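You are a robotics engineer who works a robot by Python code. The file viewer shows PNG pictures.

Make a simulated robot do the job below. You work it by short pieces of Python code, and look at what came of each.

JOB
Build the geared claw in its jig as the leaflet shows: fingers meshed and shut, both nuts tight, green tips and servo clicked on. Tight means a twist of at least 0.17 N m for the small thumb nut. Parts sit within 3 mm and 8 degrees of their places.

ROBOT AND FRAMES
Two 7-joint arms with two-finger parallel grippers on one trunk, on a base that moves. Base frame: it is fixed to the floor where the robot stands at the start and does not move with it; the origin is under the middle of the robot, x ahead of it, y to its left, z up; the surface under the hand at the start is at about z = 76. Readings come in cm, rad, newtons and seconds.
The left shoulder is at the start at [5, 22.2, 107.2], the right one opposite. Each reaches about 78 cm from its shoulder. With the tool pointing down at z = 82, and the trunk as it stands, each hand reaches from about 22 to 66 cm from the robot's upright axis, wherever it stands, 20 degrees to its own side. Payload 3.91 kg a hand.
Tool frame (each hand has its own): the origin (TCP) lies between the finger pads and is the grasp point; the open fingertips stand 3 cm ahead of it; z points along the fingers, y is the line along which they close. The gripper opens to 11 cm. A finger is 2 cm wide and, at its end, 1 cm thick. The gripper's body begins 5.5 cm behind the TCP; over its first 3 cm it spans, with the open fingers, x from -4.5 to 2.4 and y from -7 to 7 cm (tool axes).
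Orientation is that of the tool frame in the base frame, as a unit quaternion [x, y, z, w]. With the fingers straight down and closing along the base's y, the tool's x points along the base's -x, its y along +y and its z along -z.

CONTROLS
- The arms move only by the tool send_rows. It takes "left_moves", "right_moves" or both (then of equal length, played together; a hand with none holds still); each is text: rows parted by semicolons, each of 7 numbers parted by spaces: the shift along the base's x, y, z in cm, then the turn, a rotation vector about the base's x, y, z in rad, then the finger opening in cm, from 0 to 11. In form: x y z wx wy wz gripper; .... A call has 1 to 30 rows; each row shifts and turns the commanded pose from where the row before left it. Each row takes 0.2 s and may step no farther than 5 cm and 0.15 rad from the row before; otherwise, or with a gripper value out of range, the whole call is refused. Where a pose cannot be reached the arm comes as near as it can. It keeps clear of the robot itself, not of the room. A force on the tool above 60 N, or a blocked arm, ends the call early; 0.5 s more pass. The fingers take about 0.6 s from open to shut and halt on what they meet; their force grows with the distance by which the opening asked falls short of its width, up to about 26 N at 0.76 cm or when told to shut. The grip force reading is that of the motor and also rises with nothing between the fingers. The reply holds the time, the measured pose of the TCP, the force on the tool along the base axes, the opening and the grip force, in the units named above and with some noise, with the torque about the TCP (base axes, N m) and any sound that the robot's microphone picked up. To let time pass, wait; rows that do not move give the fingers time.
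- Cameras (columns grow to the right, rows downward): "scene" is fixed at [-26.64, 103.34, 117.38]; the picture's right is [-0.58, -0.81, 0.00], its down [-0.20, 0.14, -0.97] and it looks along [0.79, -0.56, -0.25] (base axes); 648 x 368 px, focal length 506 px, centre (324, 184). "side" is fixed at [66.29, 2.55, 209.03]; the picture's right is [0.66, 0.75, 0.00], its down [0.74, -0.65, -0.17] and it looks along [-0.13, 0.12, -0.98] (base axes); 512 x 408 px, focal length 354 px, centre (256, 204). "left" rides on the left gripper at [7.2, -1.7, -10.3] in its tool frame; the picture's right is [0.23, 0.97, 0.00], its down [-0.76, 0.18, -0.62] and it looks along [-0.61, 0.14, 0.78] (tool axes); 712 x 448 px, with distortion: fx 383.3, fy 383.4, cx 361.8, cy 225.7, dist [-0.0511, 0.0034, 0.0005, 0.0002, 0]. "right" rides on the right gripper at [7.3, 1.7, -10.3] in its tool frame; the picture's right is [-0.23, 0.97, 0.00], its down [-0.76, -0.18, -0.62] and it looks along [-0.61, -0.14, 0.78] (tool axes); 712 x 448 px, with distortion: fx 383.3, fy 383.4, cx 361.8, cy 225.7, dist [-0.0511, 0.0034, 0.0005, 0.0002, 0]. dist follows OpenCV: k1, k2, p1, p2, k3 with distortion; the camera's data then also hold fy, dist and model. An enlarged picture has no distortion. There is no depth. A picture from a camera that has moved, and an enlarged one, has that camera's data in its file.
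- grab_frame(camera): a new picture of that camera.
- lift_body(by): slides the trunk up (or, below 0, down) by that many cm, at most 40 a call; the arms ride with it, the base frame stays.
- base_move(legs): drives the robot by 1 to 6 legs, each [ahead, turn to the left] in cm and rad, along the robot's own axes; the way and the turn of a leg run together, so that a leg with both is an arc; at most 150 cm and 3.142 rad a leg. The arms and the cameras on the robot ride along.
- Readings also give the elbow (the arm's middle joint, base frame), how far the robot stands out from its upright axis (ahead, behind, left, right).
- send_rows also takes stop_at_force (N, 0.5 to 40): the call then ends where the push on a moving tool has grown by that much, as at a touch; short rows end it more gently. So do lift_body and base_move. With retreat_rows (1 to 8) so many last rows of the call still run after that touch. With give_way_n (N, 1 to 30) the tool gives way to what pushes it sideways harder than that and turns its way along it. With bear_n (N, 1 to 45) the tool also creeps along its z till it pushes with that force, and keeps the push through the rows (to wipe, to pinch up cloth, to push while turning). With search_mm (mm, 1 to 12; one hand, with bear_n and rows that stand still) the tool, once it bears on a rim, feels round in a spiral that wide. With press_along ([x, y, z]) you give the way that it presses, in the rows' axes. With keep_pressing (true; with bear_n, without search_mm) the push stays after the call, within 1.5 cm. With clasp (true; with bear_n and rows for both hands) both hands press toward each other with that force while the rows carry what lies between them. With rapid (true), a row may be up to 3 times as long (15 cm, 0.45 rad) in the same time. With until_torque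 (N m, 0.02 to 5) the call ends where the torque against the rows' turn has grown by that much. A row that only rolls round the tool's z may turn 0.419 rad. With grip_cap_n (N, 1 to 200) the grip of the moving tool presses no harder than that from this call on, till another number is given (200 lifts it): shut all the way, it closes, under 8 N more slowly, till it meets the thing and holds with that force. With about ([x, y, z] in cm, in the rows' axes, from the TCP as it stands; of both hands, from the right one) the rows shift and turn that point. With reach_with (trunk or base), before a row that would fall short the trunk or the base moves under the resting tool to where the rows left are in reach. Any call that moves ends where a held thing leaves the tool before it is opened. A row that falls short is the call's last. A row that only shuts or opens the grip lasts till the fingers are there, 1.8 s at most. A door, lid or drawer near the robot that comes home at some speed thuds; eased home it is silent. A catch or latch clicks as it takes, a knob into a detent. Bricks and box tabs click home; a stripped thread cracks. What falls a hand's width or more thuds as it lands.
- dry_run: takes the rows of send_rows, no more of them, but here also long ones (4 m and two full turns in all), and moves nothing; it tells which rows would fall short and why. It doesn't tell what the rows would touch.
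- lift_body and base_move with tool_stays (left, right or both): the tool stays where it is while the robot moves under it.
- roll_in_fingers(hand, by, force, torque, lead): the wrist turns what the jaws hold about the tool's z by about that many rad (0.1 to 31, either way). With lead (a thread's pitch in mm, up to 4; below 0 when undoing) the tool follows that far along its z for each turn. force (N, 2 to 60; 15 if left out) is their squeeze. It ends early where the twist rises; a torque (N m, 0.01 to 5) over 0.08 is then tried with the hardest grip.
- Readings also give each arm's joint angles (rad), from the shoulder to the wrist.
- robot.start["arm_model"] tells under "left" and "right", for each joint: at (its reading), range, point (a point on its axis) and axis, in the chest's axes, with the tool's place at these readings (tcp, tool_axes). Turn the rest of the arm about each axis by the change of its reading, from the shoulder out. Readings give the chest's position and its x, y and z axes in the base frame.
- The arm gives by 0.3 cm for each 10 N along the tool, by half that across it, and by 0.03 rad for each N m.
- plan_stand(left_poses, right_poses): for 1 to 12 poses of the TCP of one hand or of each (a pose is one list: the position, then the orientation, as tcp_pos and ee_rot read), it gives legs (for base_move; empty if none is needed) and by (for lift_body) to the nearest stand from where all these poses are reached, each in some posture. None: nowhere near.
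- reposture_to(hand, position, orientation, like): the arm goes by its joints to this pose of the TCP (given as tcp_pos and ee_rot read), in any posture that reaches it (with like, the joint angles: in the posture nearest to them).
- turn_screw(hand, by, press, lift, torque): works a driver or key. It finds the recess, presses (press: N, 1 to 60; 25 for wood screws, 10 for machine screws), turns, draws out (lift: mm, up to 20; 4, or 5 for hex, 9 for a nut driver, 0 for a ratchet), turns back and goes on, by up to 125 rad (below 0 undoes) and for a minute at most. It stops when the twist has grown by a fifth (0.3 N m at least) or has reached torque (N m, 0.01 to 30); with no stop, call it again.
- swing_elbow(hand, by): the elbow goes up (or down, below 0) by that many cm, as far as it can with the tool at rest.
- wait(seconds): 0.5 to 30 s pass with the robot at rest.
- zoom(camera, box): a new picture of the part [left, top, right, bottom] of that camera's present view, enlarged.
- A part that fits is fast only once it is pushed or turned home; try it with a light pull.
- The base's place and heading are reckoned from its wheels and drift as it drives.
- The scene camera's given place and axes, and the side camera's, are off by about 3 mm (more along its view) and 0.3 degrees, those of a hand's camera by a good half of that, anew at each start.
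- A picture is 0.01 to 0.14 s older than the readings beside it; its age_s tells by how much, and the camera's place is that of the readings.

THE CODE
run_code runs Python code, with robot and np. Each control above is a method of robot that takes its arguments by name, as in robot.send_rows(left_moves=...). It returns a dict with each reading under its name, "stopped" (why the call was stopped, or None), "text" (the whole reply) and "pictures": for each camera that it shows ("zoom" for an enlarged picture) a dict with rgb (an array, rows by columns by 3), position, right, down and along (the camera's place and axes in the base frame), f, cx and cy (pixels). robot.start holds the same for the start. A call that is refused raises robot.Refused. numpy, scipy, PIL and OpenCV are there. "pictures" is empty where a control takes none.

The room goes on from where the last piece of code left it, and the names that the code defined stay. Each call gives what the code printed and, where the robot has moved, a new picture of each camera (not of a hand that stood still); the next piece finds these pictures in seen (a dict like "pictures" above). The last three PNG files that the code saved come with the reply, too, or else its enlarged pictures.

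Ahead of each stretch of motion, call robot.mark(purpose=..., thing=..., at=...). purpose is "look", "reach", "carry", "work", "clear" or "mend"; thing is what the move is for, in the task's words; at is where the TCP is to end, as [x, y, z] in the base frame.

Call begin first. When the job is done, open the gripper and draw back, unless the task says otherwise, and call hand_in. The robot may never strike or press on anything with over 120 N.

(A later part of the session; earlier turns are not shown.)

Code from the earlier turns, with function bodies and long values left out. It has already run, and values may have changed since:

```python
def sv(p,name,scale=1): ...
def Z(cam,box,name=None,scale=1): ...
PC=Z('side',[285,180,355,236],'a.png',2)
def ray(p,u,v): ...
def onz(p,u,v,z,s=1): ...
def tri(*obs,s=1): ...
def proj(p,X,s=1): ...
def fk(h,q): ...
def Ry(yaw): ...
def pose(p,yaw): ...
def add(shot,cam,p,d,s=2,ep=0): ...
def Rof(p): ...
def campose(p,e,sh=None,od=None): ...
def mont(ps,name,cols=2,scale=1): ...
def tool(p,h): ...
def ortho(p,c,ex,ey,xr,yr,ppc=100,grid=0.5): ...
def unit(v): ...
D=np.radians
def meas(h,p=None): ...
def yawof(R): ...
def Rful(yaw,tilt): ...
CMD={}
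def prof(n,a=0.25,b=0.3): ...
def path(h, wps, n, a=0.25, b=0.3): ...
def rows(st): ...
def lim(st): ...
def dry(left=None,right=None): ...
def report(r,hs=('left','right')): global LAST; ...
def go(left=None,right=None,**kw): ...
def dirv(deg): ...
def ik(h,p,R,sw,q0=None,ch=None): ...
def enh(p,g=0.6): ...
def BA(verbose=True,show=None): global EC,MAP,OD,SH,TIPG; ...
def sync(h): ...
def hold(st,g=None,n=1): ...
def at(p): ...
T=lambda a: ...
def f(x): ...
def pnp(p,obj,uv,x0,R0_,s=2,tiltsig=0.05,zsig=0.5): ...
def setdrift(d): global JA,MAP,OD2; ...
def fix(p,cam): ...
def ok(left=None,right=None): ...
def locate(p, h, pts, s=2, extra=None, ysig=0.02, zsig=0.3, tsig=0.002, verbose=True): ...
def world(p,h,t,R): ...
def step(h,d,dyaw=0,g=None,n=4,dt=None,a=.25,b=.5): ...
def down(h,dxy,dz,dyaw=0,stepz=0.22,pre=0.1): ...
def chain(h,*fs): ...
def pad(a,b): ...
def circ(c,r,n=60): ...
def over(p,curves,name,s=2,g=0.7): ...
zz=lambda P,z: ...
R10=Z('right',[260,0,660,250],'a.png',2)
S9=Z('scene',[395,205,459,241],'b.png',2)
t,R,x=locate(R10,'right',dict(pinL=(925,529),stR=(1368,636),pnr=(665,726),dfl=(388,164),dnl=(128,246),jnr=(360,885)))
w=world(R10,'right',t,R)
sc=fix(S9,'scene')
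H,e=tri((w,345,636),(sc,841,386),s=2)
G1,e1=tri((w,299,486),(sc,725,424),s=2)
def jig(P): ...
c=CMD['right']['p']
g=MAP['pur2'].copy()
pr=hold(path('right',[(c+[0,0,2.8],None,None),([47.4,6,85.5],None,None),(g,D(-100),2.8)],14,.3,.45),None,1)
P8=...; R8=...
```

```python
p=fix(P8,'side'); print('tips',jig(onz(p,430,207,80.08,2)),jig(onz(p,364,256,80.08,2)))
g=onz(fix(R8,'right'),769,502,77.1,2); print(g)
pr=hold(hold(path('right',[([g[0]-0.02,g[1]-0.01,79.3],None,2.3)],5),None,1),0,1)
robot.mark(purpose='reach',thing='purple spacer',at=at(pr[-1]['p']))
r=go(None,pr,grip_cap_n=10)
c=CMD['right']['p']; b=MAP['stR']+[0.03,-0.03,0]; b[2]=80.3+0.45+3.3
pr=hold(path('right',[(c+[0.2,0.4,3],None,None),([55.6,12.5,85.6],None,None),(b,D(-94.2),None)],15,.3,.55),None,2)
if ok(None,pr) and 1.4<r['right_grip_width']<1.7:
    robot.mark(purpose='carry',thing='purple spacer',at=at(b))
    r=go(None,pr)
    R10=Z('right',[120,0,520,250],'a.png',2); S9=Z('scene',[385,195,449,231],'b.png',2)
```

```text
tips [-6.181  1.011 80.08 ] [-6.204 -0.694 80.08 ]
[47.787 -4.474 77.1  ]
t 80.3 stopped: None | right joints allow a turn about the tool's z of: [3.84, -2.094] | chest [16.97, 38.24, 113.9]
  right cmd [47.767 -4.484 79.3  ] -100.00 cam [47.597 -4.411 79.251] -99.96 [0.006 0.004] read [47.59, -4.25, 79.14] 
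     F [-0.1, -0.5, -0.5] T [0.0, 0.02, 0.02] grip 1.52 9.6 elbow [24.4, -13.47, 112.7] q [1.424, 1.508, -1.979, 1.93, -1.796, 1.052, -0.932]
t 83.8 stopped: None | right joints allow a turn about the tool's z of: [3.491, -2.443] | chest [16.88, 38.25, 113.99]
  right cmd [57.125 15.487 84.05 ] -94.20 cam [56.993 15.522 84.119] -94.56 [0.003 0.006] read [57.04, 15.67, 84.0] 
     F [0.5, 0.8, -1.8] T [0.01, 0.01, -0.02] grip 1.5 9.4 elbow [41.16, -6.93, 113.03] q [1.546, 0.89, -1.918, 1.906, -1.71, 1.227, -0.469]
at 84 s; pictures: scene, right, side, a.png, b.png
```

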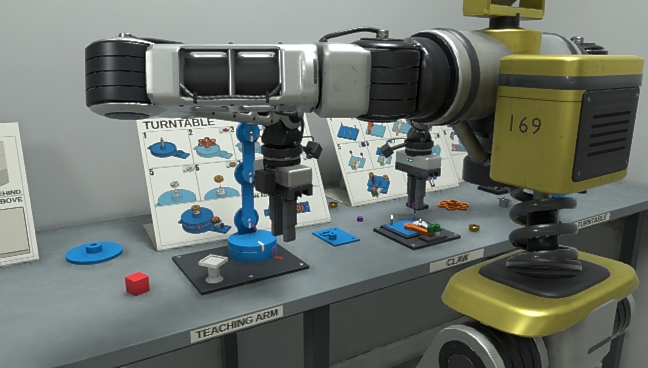

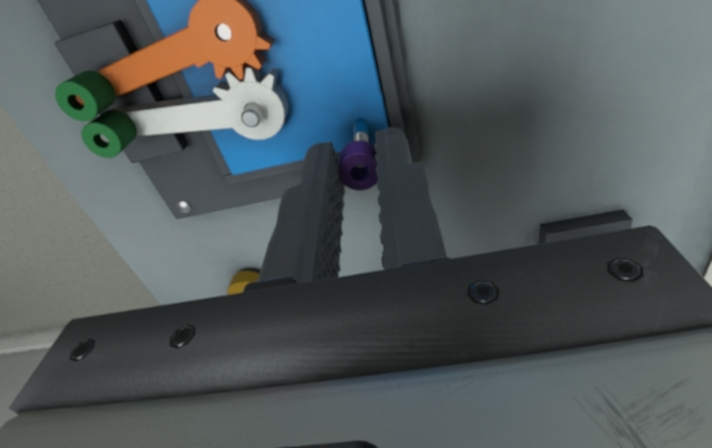

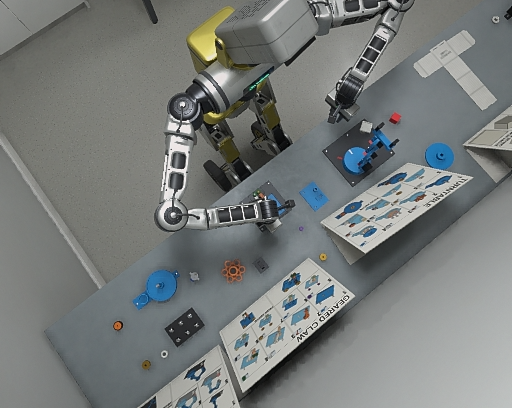

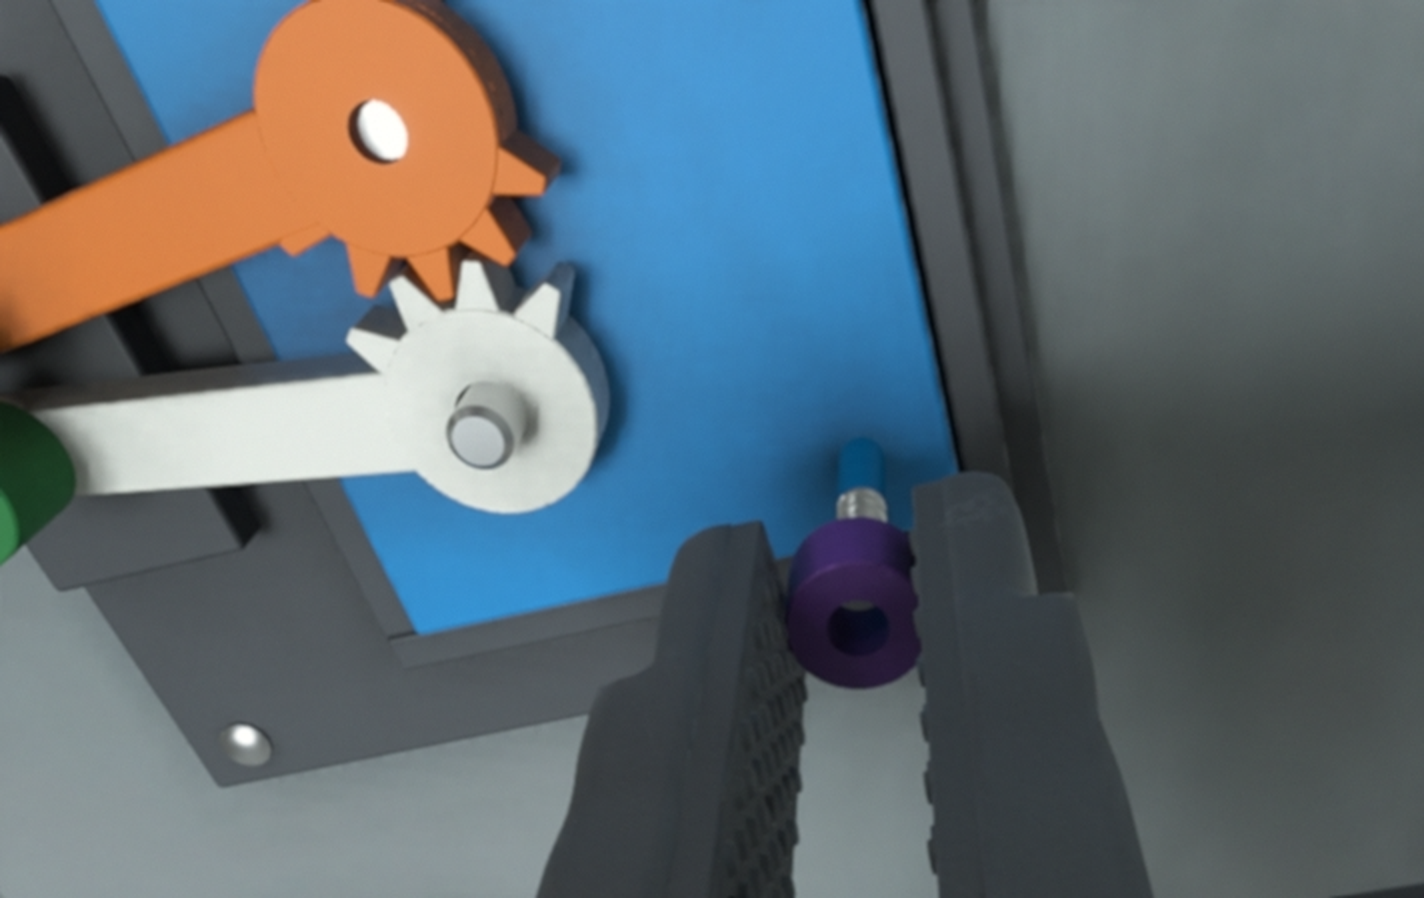

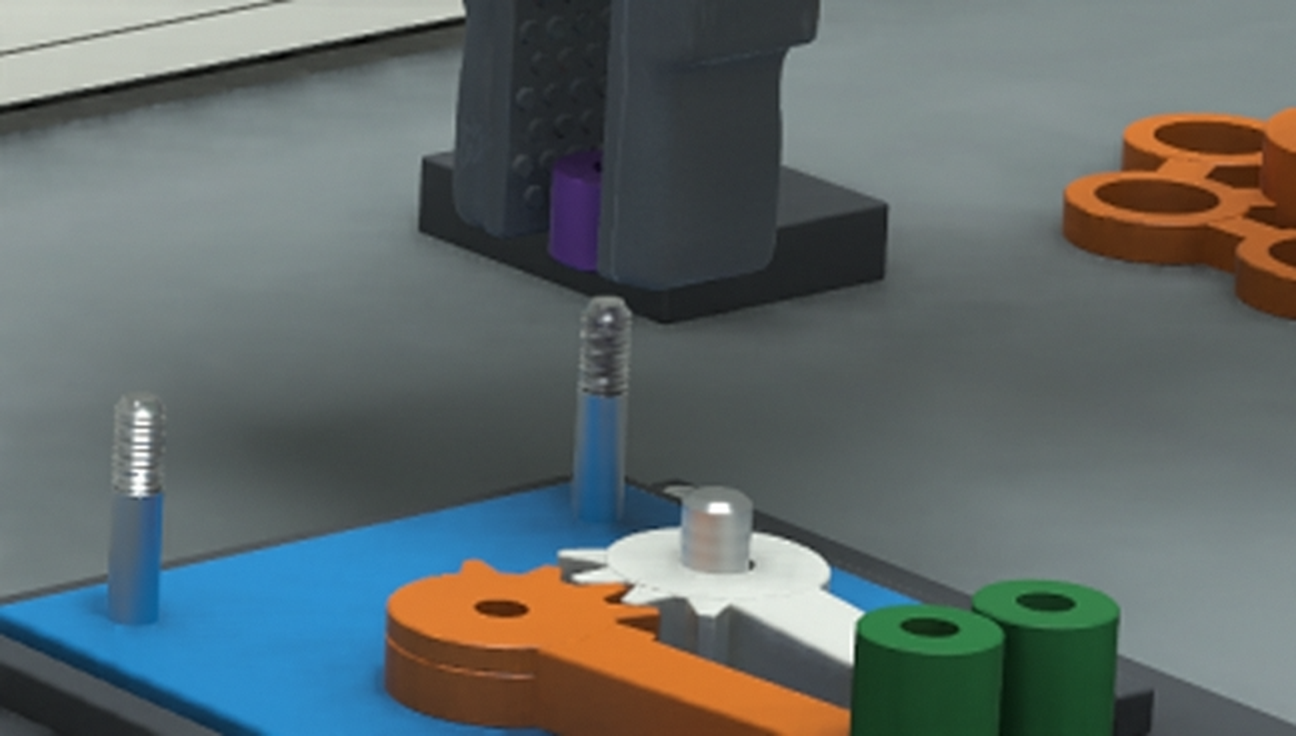

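```python
p=fix(P8,'side'); MAP['oh']=onz(p,638,434,78.58,2)
t,R,x=locate(R10,'right',dict(pinL=(478,440),oh=(379,131),pnr=(417,635),dfr=(243,548),dnr=(59,591),jnr=(221,787)))
w=world(R10,'right',t,R); sc=fix(S9,'scene')
H,e=tri((w,858,627),(sc,619,167),s=2); d=MAP['stR']-H-1.1*R[:,2]; print(H,e,'in tool',R.T@(H-t),'to stud',d)
print(proj(w,[zz(MAP['stR'],77.55),zz(MAP['stR'],79.1)],2),'obs 862',proj(sc,MAP['stR'],2),'obs 606,301', 'cam-cmd',t-CMD['right']['p'])
```

```text
locate: off [ 0.011 -0.012 -0.091] [ 0.133  0.062 -0.063] res [ 2.9  0.3 -1.8  1.8  2.6 -1.8 -3.3 -1.9 -0.1  0.3 -0.3  0.7 -0.3  1.2  0.5 -0.1]
[57.024 15.495 81.991] [0.00011452824661722474, 0.00011452824664072064] in tool [-0.03   0.017  2.037] to stud [ 0.069  0.013 -0.587]
[[864.061 457.867]
 [863.935 507.679]] obs 862 [[606.421 299.993]] obs 606,301 cam-cmd [-0.12   0.022 -0.022]
at 84 s; pictures: none, as the robot has not moved
```

```python
def downz(h,dxy,zs,dyaw=0):
    c=CMD[h]; return [c]+[dict(c,p=c['p']+[dxy[0],dxy[1],-z],yaw=c['yaw']+D(dyaw)) for z in zs]
pr=downz('right',[0.02,0.02],[0.15,0.35,0.55,0.75,1.0,1.35,1.75,2.15,2.55,2.85,3.05,3.17])
robot.mark(purpose='carry',thing='purple spacer',at=at(pr[-1]['p']))
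r=go(None,pr,stop_at_force=5)
S9=Z('scene',[385,195,449,231],'b.png',2)
```

```text
t 86.5 stopped: None | right joints allow a turn about the tool's z of: [3.491, -2.443] | chest [16.89, 38.26, 113.98]
  right cmd [57.145 15.507 80.88 ] -94.20 cam [57.214 15.638 80.921] -94.55 [0.003 0.006] read [57.09, 15.58, 80.81] 
     F [0.5, 1.0, 0.4] T [0.01, -0.02, -0.03] grip 1.5 9.6 elbow [41.72, -5.9, 111.3] q [1.478, 0.862, -1.936, 1.854, -1.761, 1.166, -0.471]
at 87 s; pictures: scene, right, side, b.png
```

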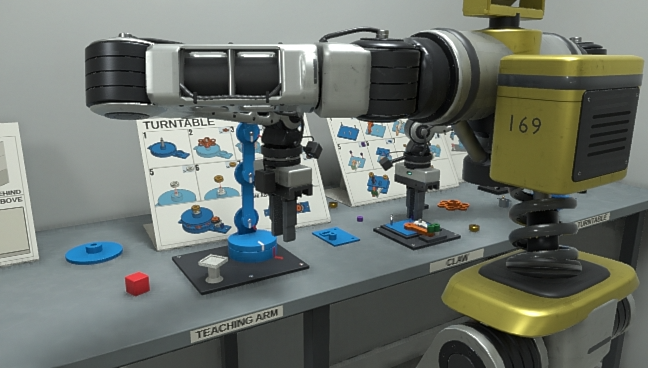

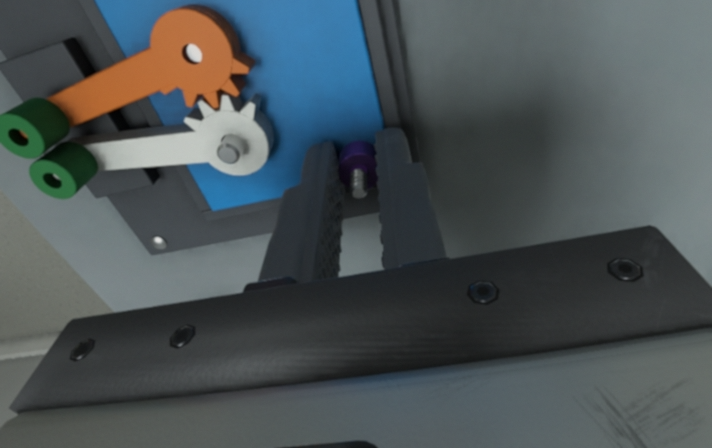

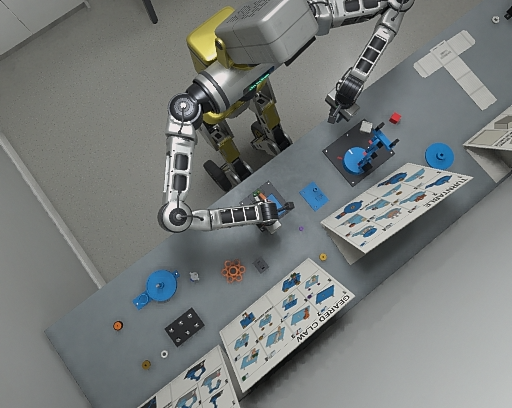

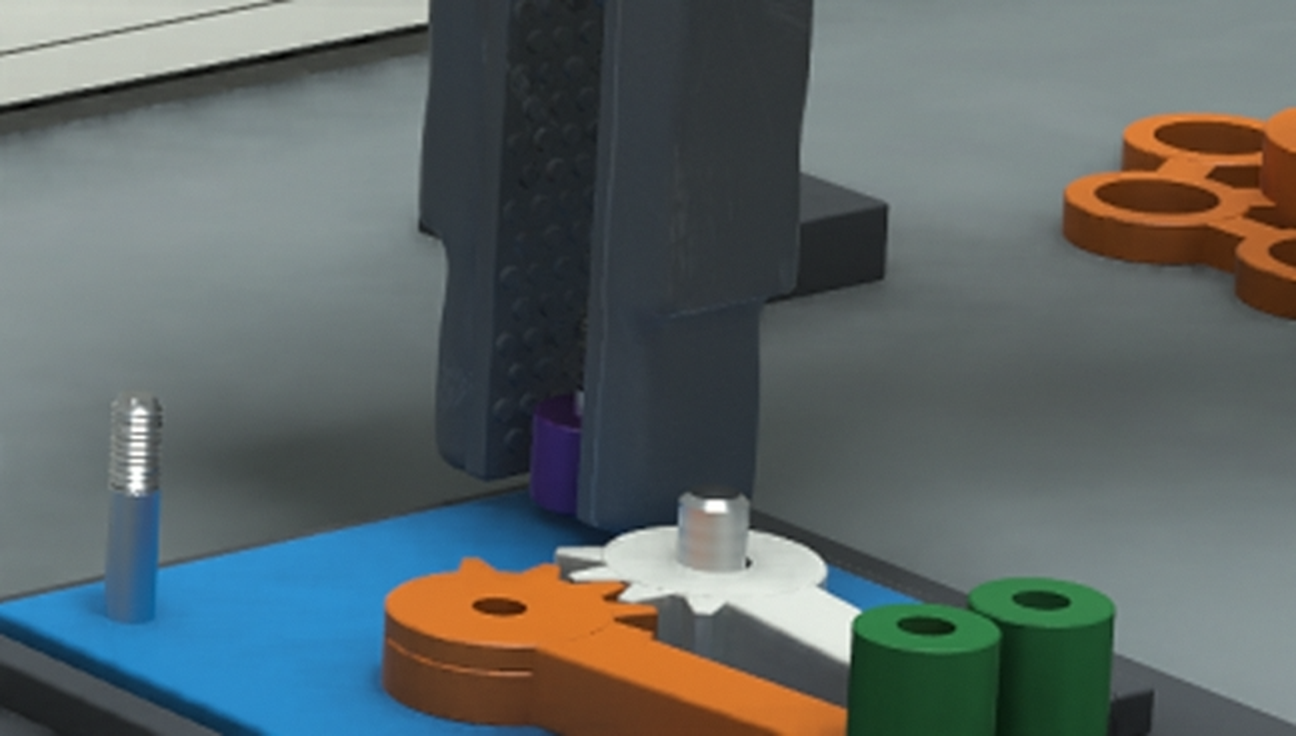

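```python
robot.mark(purpose='clear',thing='purple spacer',at=at(CMD['right']['p']+[0,0,4]))
r=go(None,hold([CMD['right']],2.6,1))
c=CMD['right']['p']; g=MAP['pur1']+[0.08,0,0]; g[2]=79.33
pr=hold(path('right',[(c+[0,0,3.2],None,None),([62.5,19.5,85.3],None,None),(g+[-0.15,-0.1,2.6],None,None),(g,None,None)],15,.25,.5),None,1)
if ok(None,pr):
    robot.mark(purpose='reach',thing='second purple spacer',at=at(g))
    r=go(None,pr)
    R8=Z('right',[250,100,450,226],'a.png',2)
```

```text
t 87.1 stopped: None | right joints allow a turn about the tool's z of: [3.491, -2.443] | chest [16.88, 38.25, 113.99]
  right cmd [57.145 15.507 80.88 ] -94.20 cam [57.143 15.58  80.977] -94.41 [-0.002 -0.   ] read [57.07, 15.55, 80.78] 
     F [0.1, 0.7, 0.2] T [-0.04, 0.0, 0.0] grip 2.62 0.0 elbow [41.88, -5.9, 111.44] q [1.478, 0.857, -1.937, 1.85, -1.759, 1.173, -0.469]
t 90.4 stopped: None | right joints allow a turn about the tool's z of: [3.665, -2.269] | chest [16.71, 38.17, 114.12]
  right cmd [68.037 23.764 79.33 ] -94.20 cam [67.875 23.865 79.254] -94.52 [-0.003 -0.001] read [67.73, 23.93, 78.99] 
     F [0.1, 0.0, 0.7] T [0.0, 0.0, -0.03] grip 2.62 0.0 elbow [48.91, 5.31, 109.21] q [1.414, 0.408, -1.876, 1.251, -1.595, 1.18, -0.642]
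at 90 s; pictures: scene, right, side, a.png
```

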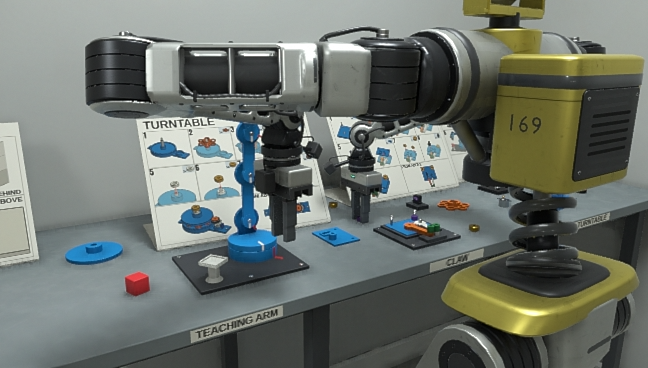

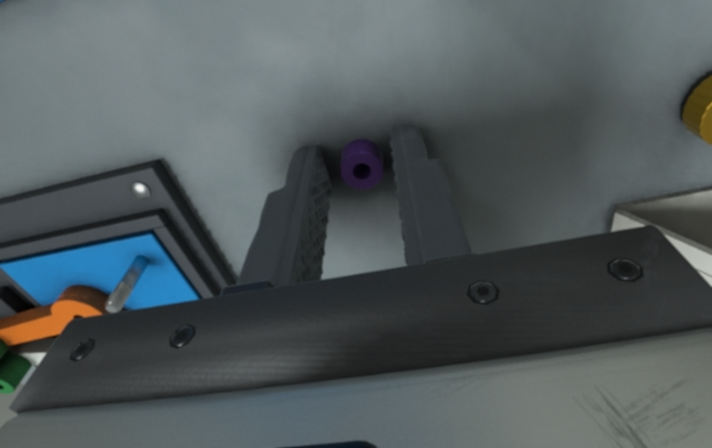

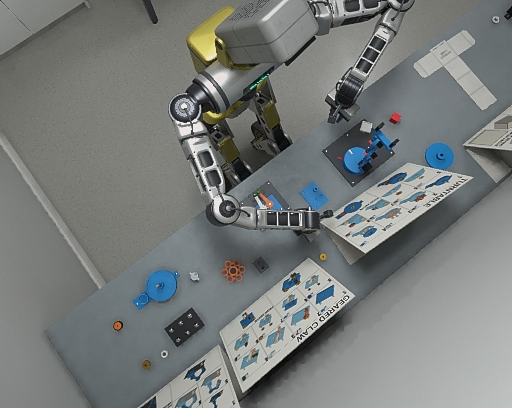

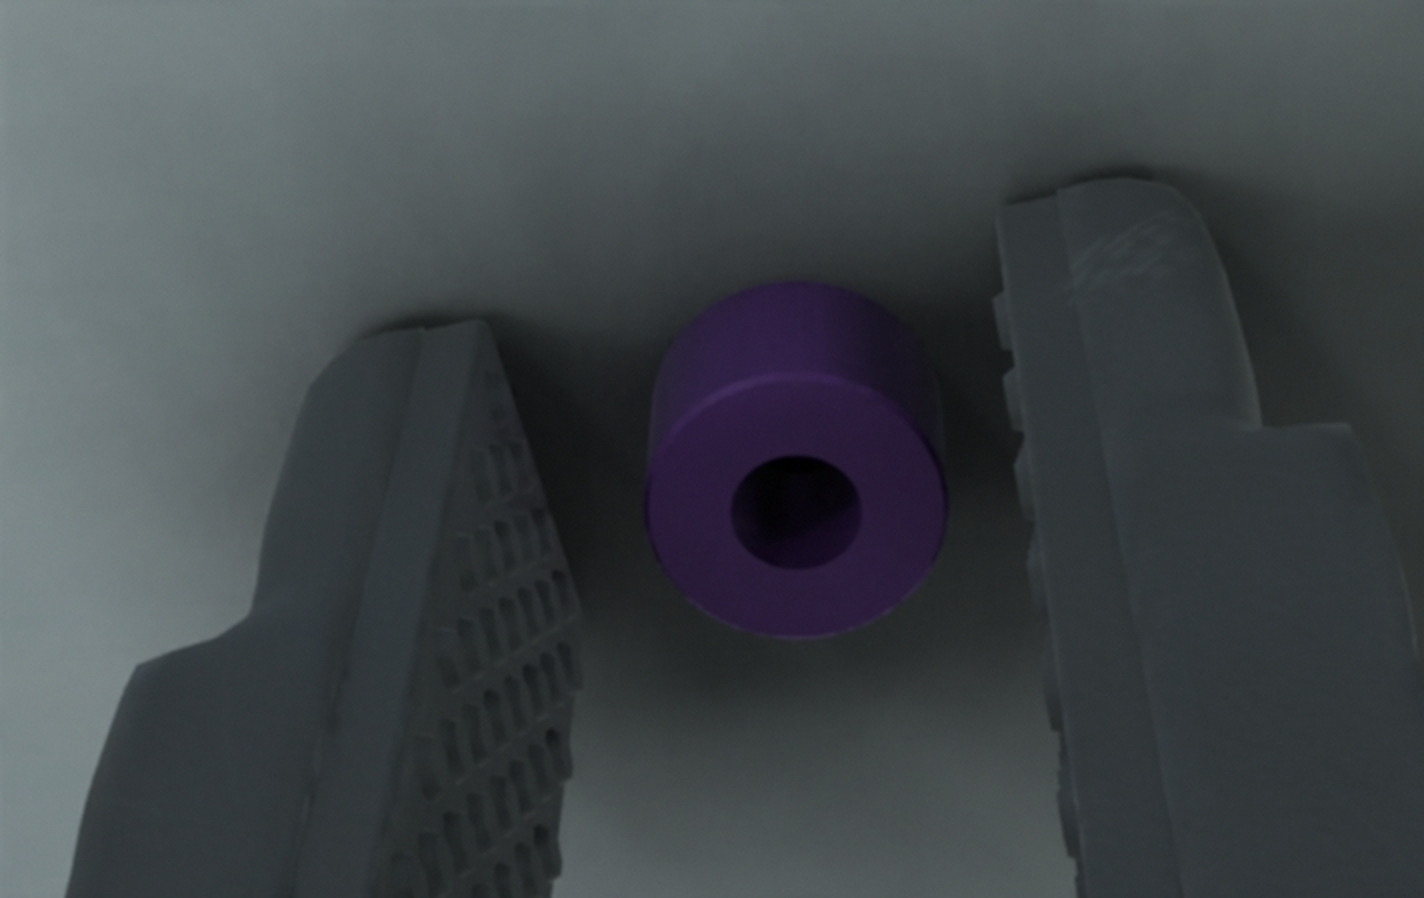

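```python
robot.mark(purpose='reach',thing='second purple spacer',at=at(CMD['right']['p']))
r=go(None,hold([CMD['right']],0,1),grip_cap_n=10)
c=CMD['right']['p']; b=MAP['stL']+[0.04,-0.03,0]; b[2]=80.3+0.5+3.15
pr=hold(path('right',[(c+[-0.3,0,2.8],None,None),([60.5,23,85.2],None,None),(b,D(-94.2),None)],11,.3,.55),None,2)
if ok(None,pr) and 1.4<r['right_grip_width']<1.7:
    robot.mark(purpose='carry',thing='second purple spacer',at=at(b))
    r=go(None,pr)
    R10=Z('right',[60,20,460,270],'a.png',2); S9=Z('scene',[372,198,436,234],'b.png',2)
```

```text
t 91.6 stopped: None | right joints allow a turn about the tool's z of: [3.665, -2.269] | chest [16.71, 38.17, 114.12]
  right cmd [68.037 23.764 79.33 ] -94.20 cam [67.877 23.864 79.245] -94.53 [-0.003 -0.001] read [67.74, 23.92, 78.98] 
     F [-0.8, -0.4, 0.0] T [0.02, 0.0, -0.02] grip 1.54 9.8 elbow [48.91, 5.31, 109.21] q [1.414, 0.408, -1.876, 1.251, -1.595, 1.18, -0.642]
t 94.4 stopped: None | right joints allow a turn about the tool's z of: [3.316, -2.618] | chest [16.71, 38.17, 114.12]
  right cmd [57.654 22.684 83.95 ] -94.20 cam [57.601 22.64  83.842] -94.49 [-0.004 -0.001] read [57.48, 22.74, 83.8] 
     F [0.6, 0.4, -0.3] T [-0.01, -0.01, 0.03] grip 1.54 9.7 elbow [45.39, -1.62, 112.18] q [1.527, 0.67, -1.899, 1.847, -1.703, 1.241, -0.309]
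at 94 s; pictures: scene, right, side, a.png, b.png
```

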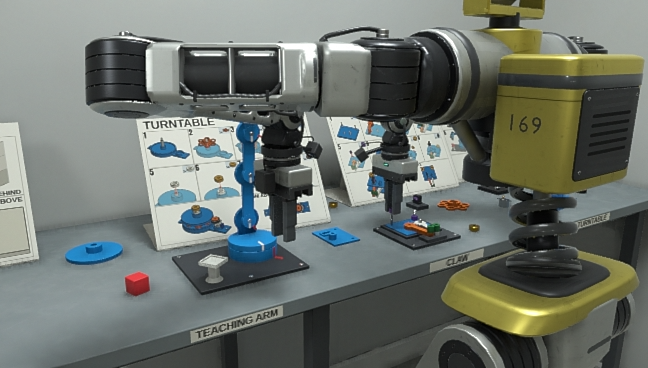

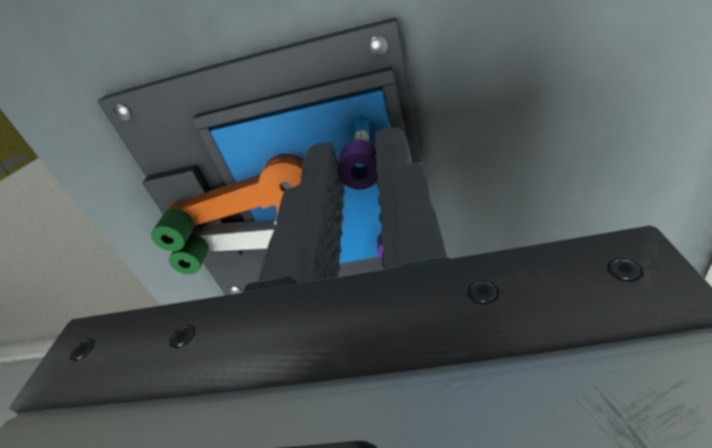

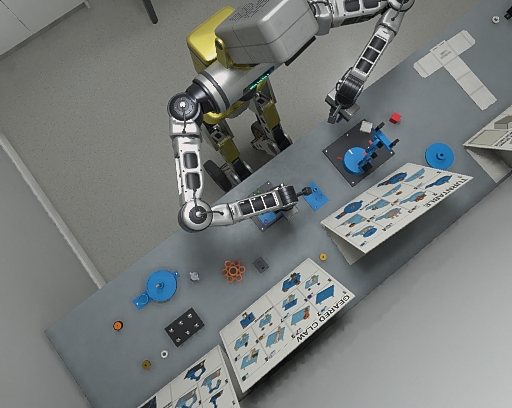

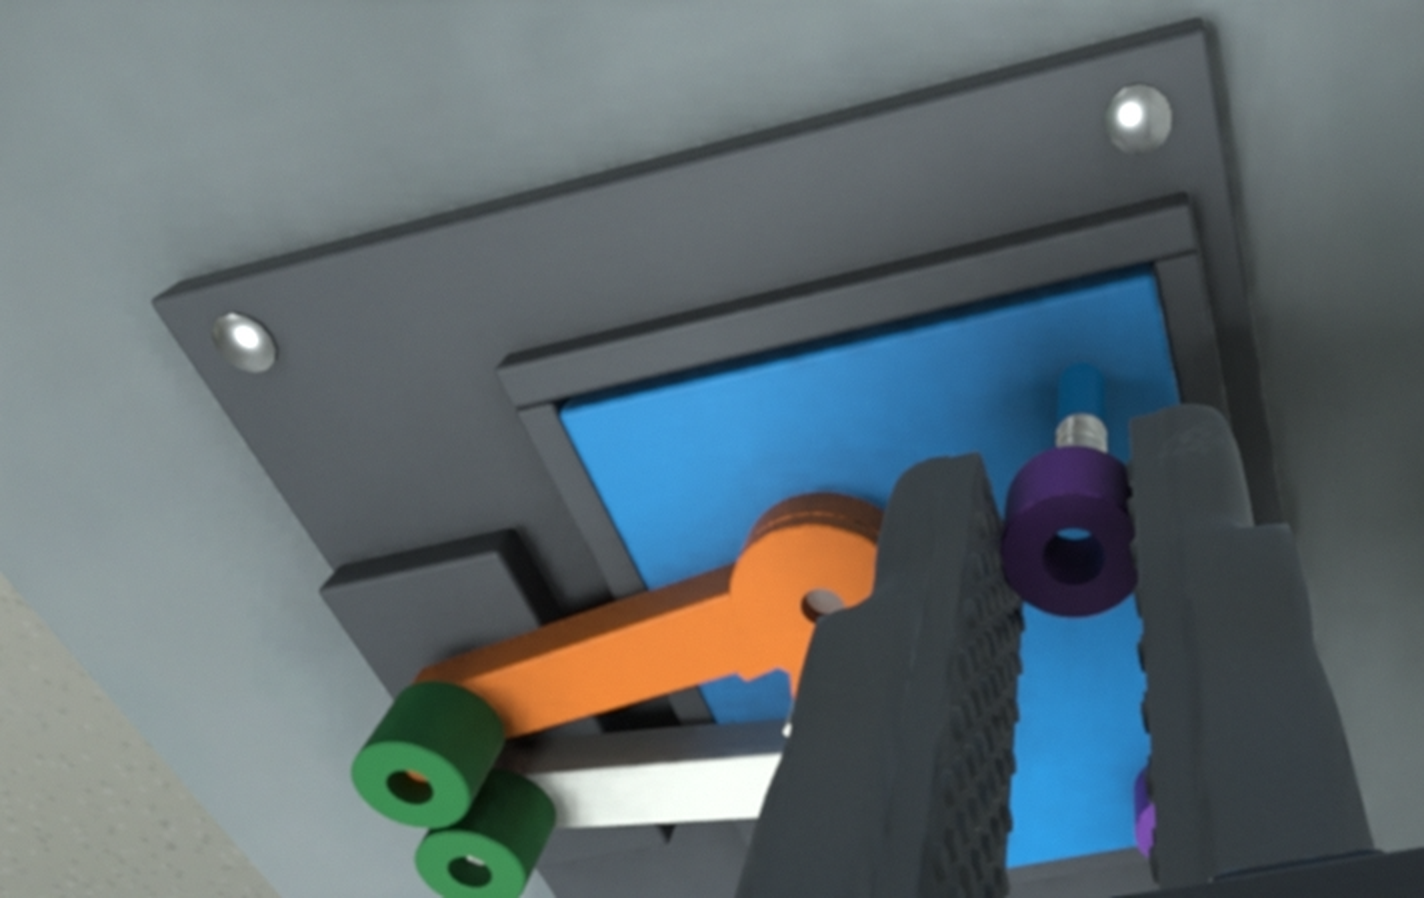

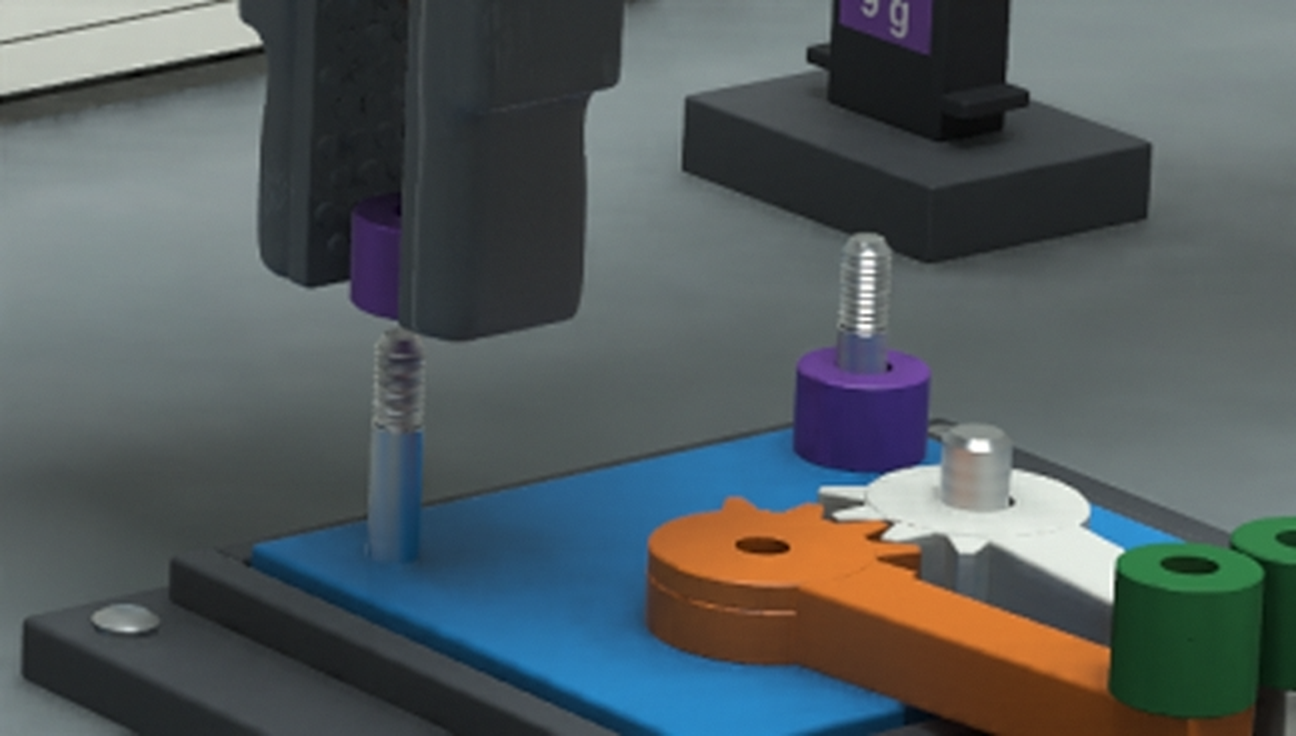

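```python
t,R,x=locate(R10,'right',dict(pnl=(559,410),pfl=(1152,272),jnl=(151,300),jfl=(1203,30),dnl=(320,592),dfl=(499,548)))
w=world(R10,'right',t,R); sc=fix(S9,'scene')
def vline(obs):
    # xy of a vertical line seen in two cameras
    A=[];b=[]
    for p,u,v in obs:
        o,d=ray(p,u/2,v/2); n=unit([-d[1],d[0]]); A.append(n); b.append(n@o[:2])
    return np.linalg.lstsq(np.array(A),np.array(b),rcond=None)[0]
H,e=tri((w,1073,556),(sc,422,213),s=2); S=vline([(w,1081,430),(sc,400,335)]); print(H,e,'in tool',R.T@(H-t),'stud',S,MAP['stL'],'to stud',S-(H+1.1*R[:,2])[:2],'cam-cmd',t-CMD['right']['p'])
```

```text
locate: off [-0.145 -0.047 -0.019] [-0.026 -0.28   0.141] res [-1.5  2.4 -3.1  3.6  1.9 -0.4  2.5 -3.9  0.7 -2.6 -0.7  1.2 -0.1 -0.2 -2.4  0.1]
[57.47  22.625 81.825] [0.010732871321076247, 0.010732871321072873] in tool [0.034 0.008 1.998] stud [57.608 22.779] [57.614 22.714 80.306] to stud [0.137 0.156] cam-cmd [-0.198 -0.091 -0.128]
at 94 s; pictures: none, as the robot has not moved
```

```python
pr=downz('right',[0.1,0.13],[0.05,0.2,0.4,0.6,0.85,1.2,1.6,2.0,2.4,2.75,2.95,3.08])
robot.mark(purpose='carry',thing='second purple spacer',at=at(pr[-1]['p']))
r=go(None,pr,stop_at_force=5)
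S9=Z('scene',[372,198,436,234],'b.png',2)
ex=unit((MAP['h2']-MAP['h1'])*[1,1,0]); ey=np.cross([0,0,1],ex); print(np.degrees(np.arctan2(ex[1],ex[0])))
pc=fix(PC,'side')
for n,P in [(k,MAP[k]) for k in('h1','h2','boss','c1','c2','c3','c4')]+[('shaft hole',onz(pc,521,237,76.48,2))]+[('pocket',onz(pc,*uv,76.85,2)) for uv in[(529,190),(571,240),(487,310),(443,257)]]:
    d=P-MAP['boss']; print(n,P,round(d@ex,2),round(d@ey,2))
```

```text
t 97.3 stopped: None | right joints allow a turn about the tool's z of: [3.316, -2.618] | chest [16.71, 38.17, 114.12]
  right cmd [57.754 22.814 80.87 ] -94.20 cam [57.774 22.856 80.775] -94.50 [-0.002  0.   ] read [57.67, 22.91, 80.57] 
     F [0.4, -0.1, -0.5] T [0.02, 0.0, 0.02] grip 1.54 9.8 elbow [45.57, -0.74, 110.8] q [1.463, 0.642, -1.922, 1.792, -1.756, 1.19, -0.312]
-3.576198604550513
h1 [58.446 33.912 76.482] -1.99 -4.21
h2 [65.634 33.462 76.478] 5.21 -4.21
boss [60.699 37.987 77.895] 0.0 0.0
c1 [57.625 39.74  76.468] -3.18 1.56
c2 [57.227 32.778 76.465] -3.14 -5.41
c3 [66.748 32.197 76.473] 6.4 -5.4
c4 [67.179 39.169 76.458] 6.39 1.58
shaft hole [63.872 37.813 76.48 ] 3.18 0.02
pocket [63.115 38.741 76.85 ] 2.36 0.9
pocket [64.817 38.63  76.85 ] 4.07 0.9
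pocket [64.688 35.701 76.85 ] 4.12 -2.03
pocket [62.897 35.824 76.85 ] 2.33 -2.02
at 97 s; pictures: scene, right, side, b.png
```

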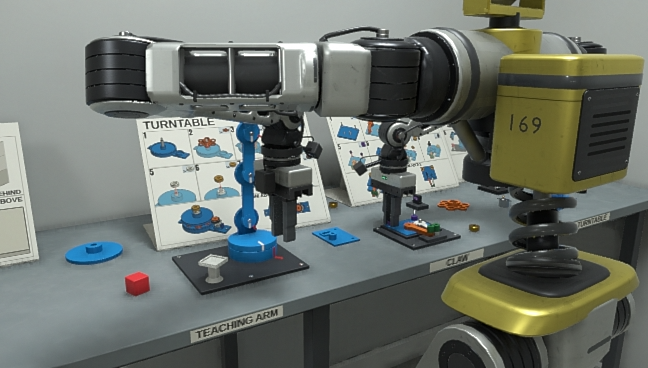

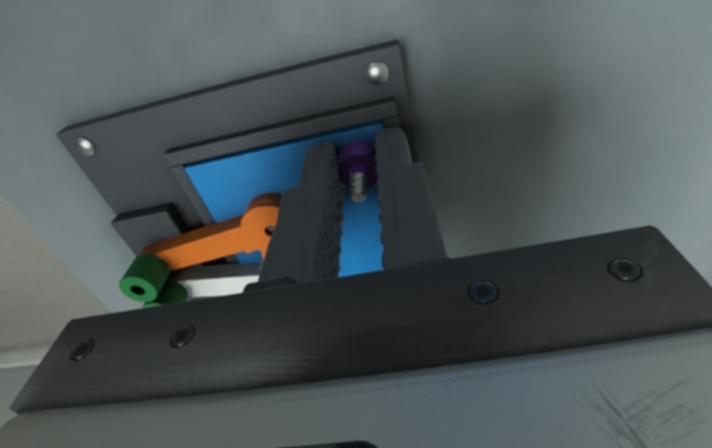

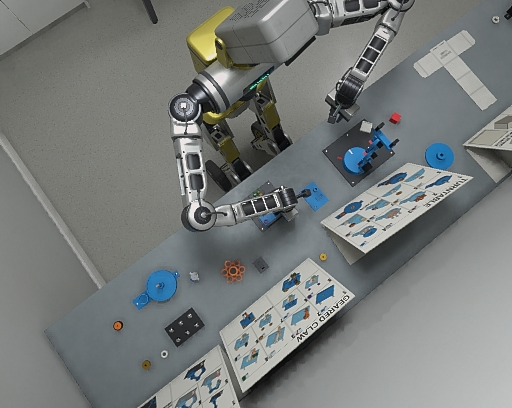

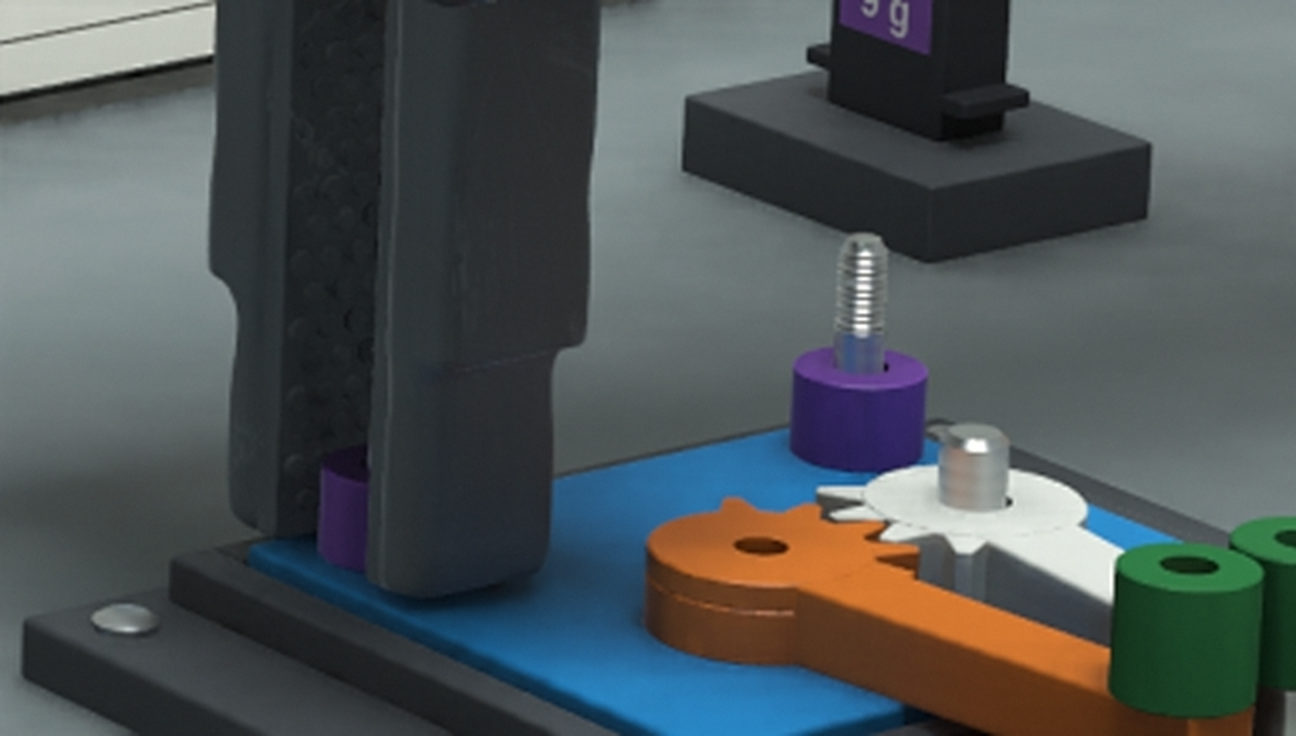

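```python
robot.mark(purpose='clear',thing='second purple spacer',at=at(CMD['right']['p']+[0,0,4]))
r=go(None,hold([CMD['right']],2.7,1))
c=CMD['right']['p']; g=MAP['boss']+[0.1,0,0]; g[2]=79.97
pr=hold(path('right',[(c+[0,0,3.0],CMD['right']['yaw'],None),([59.2,30,85.3],None,None),(g+[-0.03,-0.15,2.6],D(-155.6),None),(g,None,None)],18,.25,.45),None,1)
if ok(None,pr):
    robot.mark(purpose='reach',thing='blue cover plate',at=at(g))
    r=go(None,pr)
    R8=Z('right',[220,10,600,250],'a.png',2); S9=Z('scene',[305,215,369,251],'b.png',2)
```

```text
t 97.9 stopped: None | right joints allow a turn about the tool's z of: [3.316, -2.618] | chest [16.71, 38.17, 114.12]
  right cmd [57.754 22.814 80.87 ] -94.20 cam [57.774 22.866 80.765] -94.50 [-0.002  0.   ] read [57.67, 22.91, 80.57] 
     F [-0.2, 0.2, -0.8] T [-0.01, -0.05, -0.02] grip 2.72 0.0 elbow [45.57, -0.74, 110.8] q [1.463, 0.642, -1.922, 1.792, -1.756, 1.19, -0.312]
t 101.8 stopped: None | right joints allow a turn about the tool's z of: [2.094, -3.84] | chest [16.89, 38.22, 114.07]
  right cmd [60.799 37.987 79.97 ] -155.60 cam [60.897 37.806 80.037] -155.82 [0.002 0.   ] read [60.87, 37.87, 79.84] 
     F [-0.5, 1.0, 0.0] T [0.03, -0.02, -0.03] grip 2.72 0.0 elbow [50.49, 12.63, 107.72] q [1.386, 0.155, -1.834, 1.389, -1.709, 1.253, 0.836]
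at 102 s; pictures: scene, right, side, a.png, b.png
```

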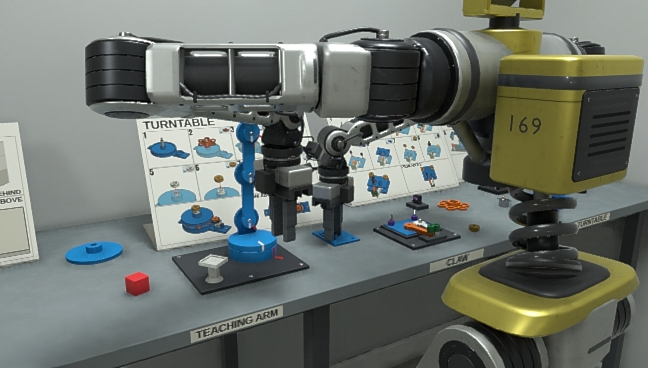

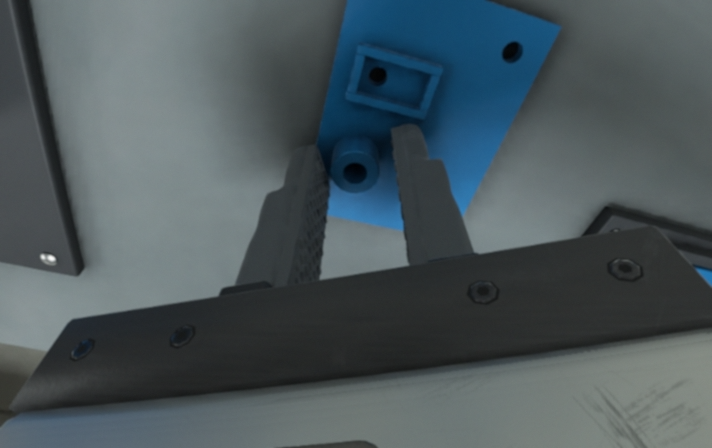

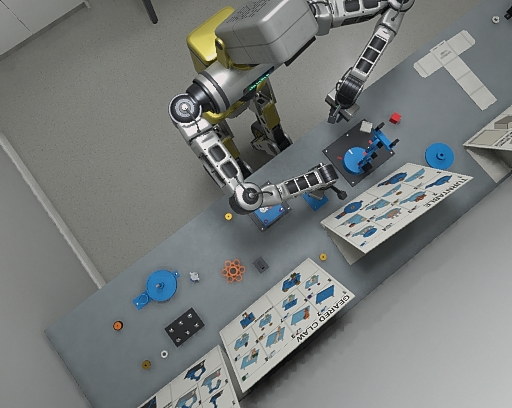

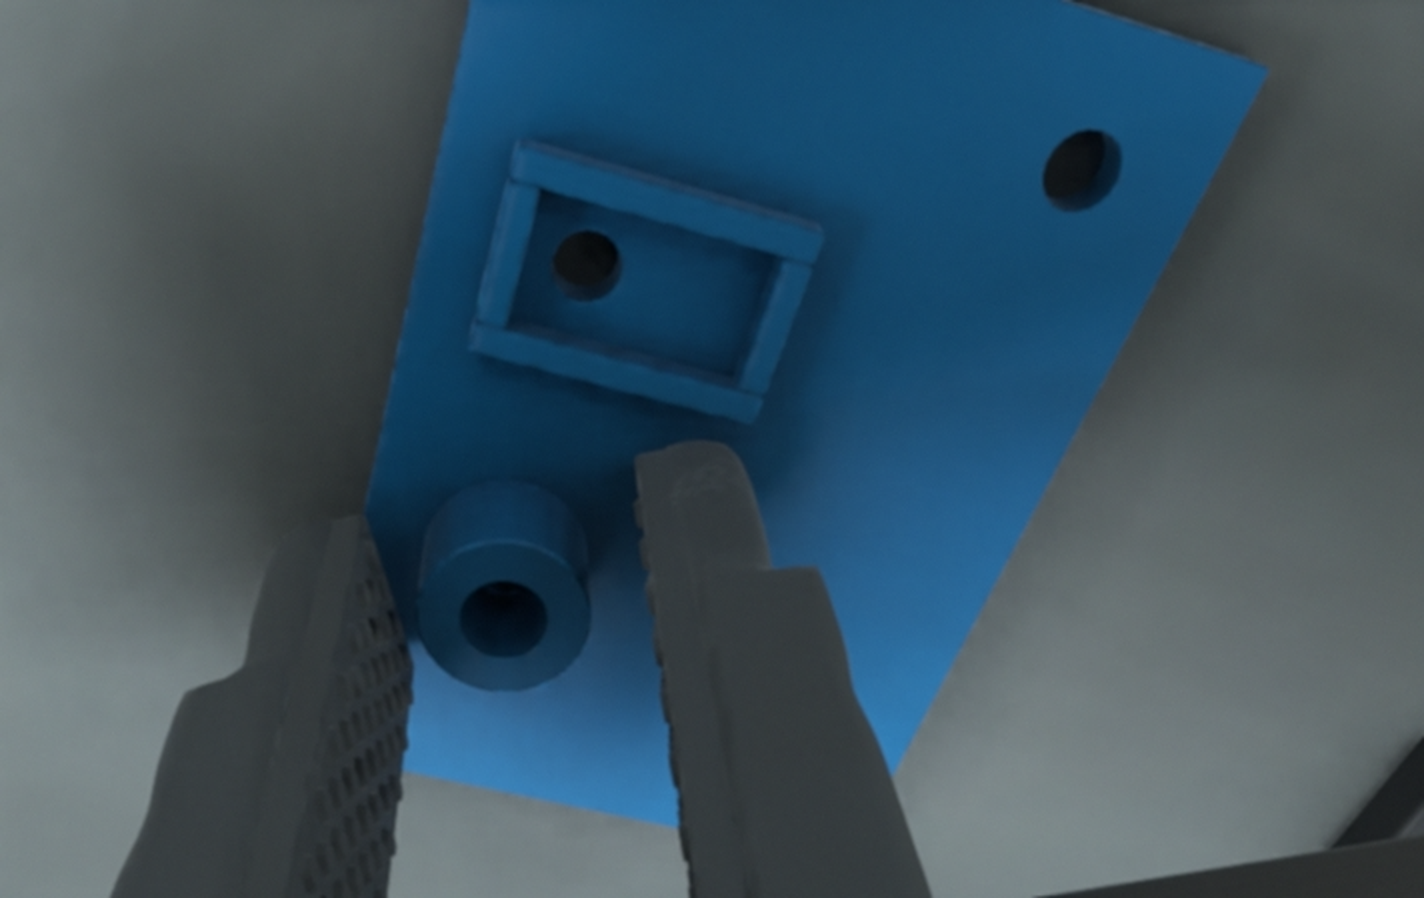

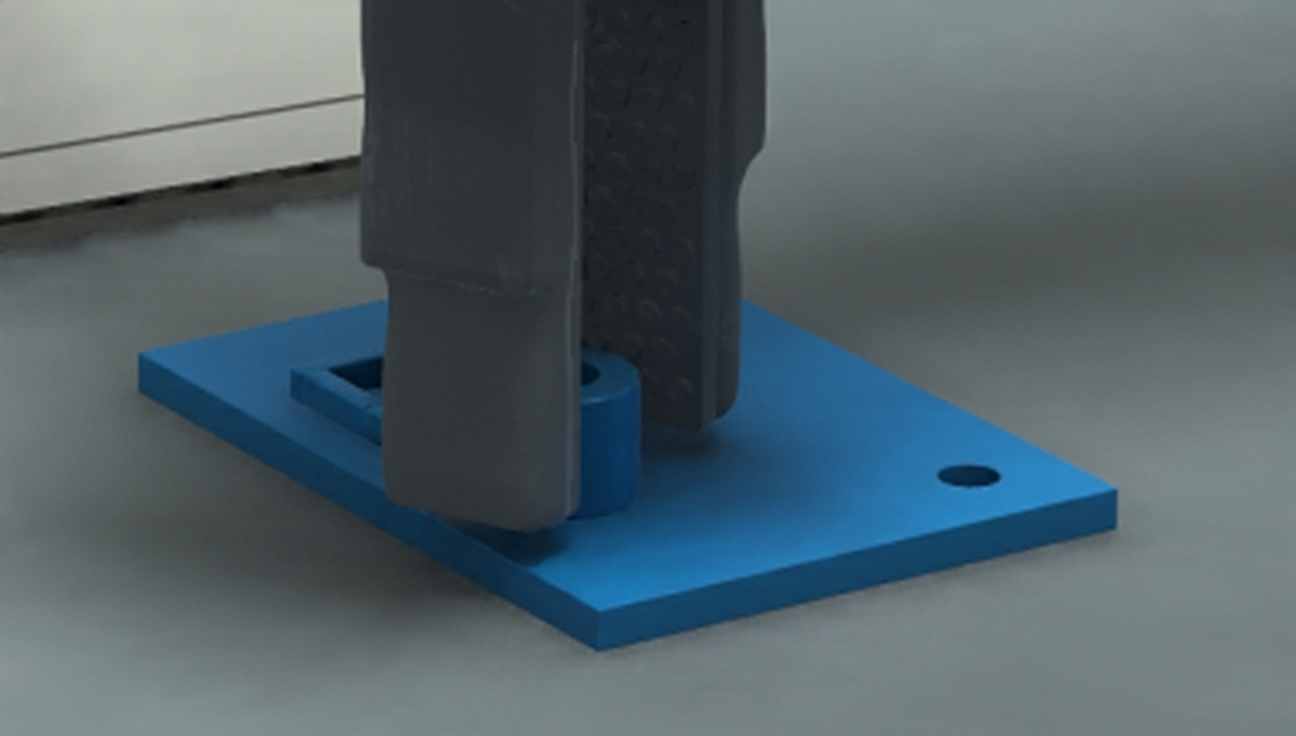

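```python
t,R,x=locate(R8,'right',dict(boss=(503,619),h2=(1082,170),c3=(1269,69)),ysig=0.003)
w=world(R8,'right',t,R); print('boss in tool',R.T@(MAP['boss']-t))
for n,uv,z in [('shaft',(587,265),76.48),('in1',(541,187),76.85),('in2',(781,259),76.85),('in3',(738,389),76.85),('in4',(506,330),76.85),('o1',(516,145),76.85),('o3',(753,424),76.85),('h2l',(1043,178),76.48),('h2r',(1122,162),76.48),('bl',(460,620),77.9),('br',(547,618),77.9)]:
    d=onz(w,*uv,z,2)-MAP['boss']; print(n,round(d@ex,2),round(d@ey,2))
d=(MAP['boss']-t)*[1,1,0]*0.7+[0,0,-0.1]
pr=hold(hold(step('right',d,g=2.3,n=2),None,1),0,1)
robot.mark(purpose='reach',thing='blue cover plate',at=at(pr[-1]['p']))
r=go(None,pr,grip_cap_n=16)
R8=Z('right',[220,10,600,250],'a.png',2); S9=Z('scene',[305,215,369,251],'b.png',2)
```

```text
locate: off [-0.14   0.037 -0.149] [0.01  0.005 0.056] res [ 0.1  0.1 -0.1  0.3 -0.1 -0.3 -0.5  0.1  0.   0.3]
boss in tool [ 0.002 -0.155  1.994]
shaft 3.21 -0.0
in1 3.87 0.64
in2 3.83 -1.7
in3 2.55 -1.75
in4 2.53 0.63
o1 4.15 0.95
o3 2.24 -2.02
h2l 5.06 -3.89
h2r 5.37 -4.53
bl -0.12 0.43
br 0.13 -0.43
t 103.0 stopped: None | right joints allow a turn about the tool's z of: [2.094, -3.84] | chest [16.89, 38.22, 114.07]
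  right cmd [60.758 38.087 79.87 ] -155.60 cam [60.689 38.061 79.902] -155.69 [ 0.002 -0.   ] read [60.74, 38.15, 79.79] 
     F [-0.6, 0.8, 0.4] T [0.02, 0.0, -0.01] grip 1.73 14.1 elbow [50.36, 12.85, 108.34] q [1.384, 0.15, -1.834, 1.388, -1.71, 1.253, 0.841]
at 103 s; pictures: scene, right, side, a.png, b.png
```

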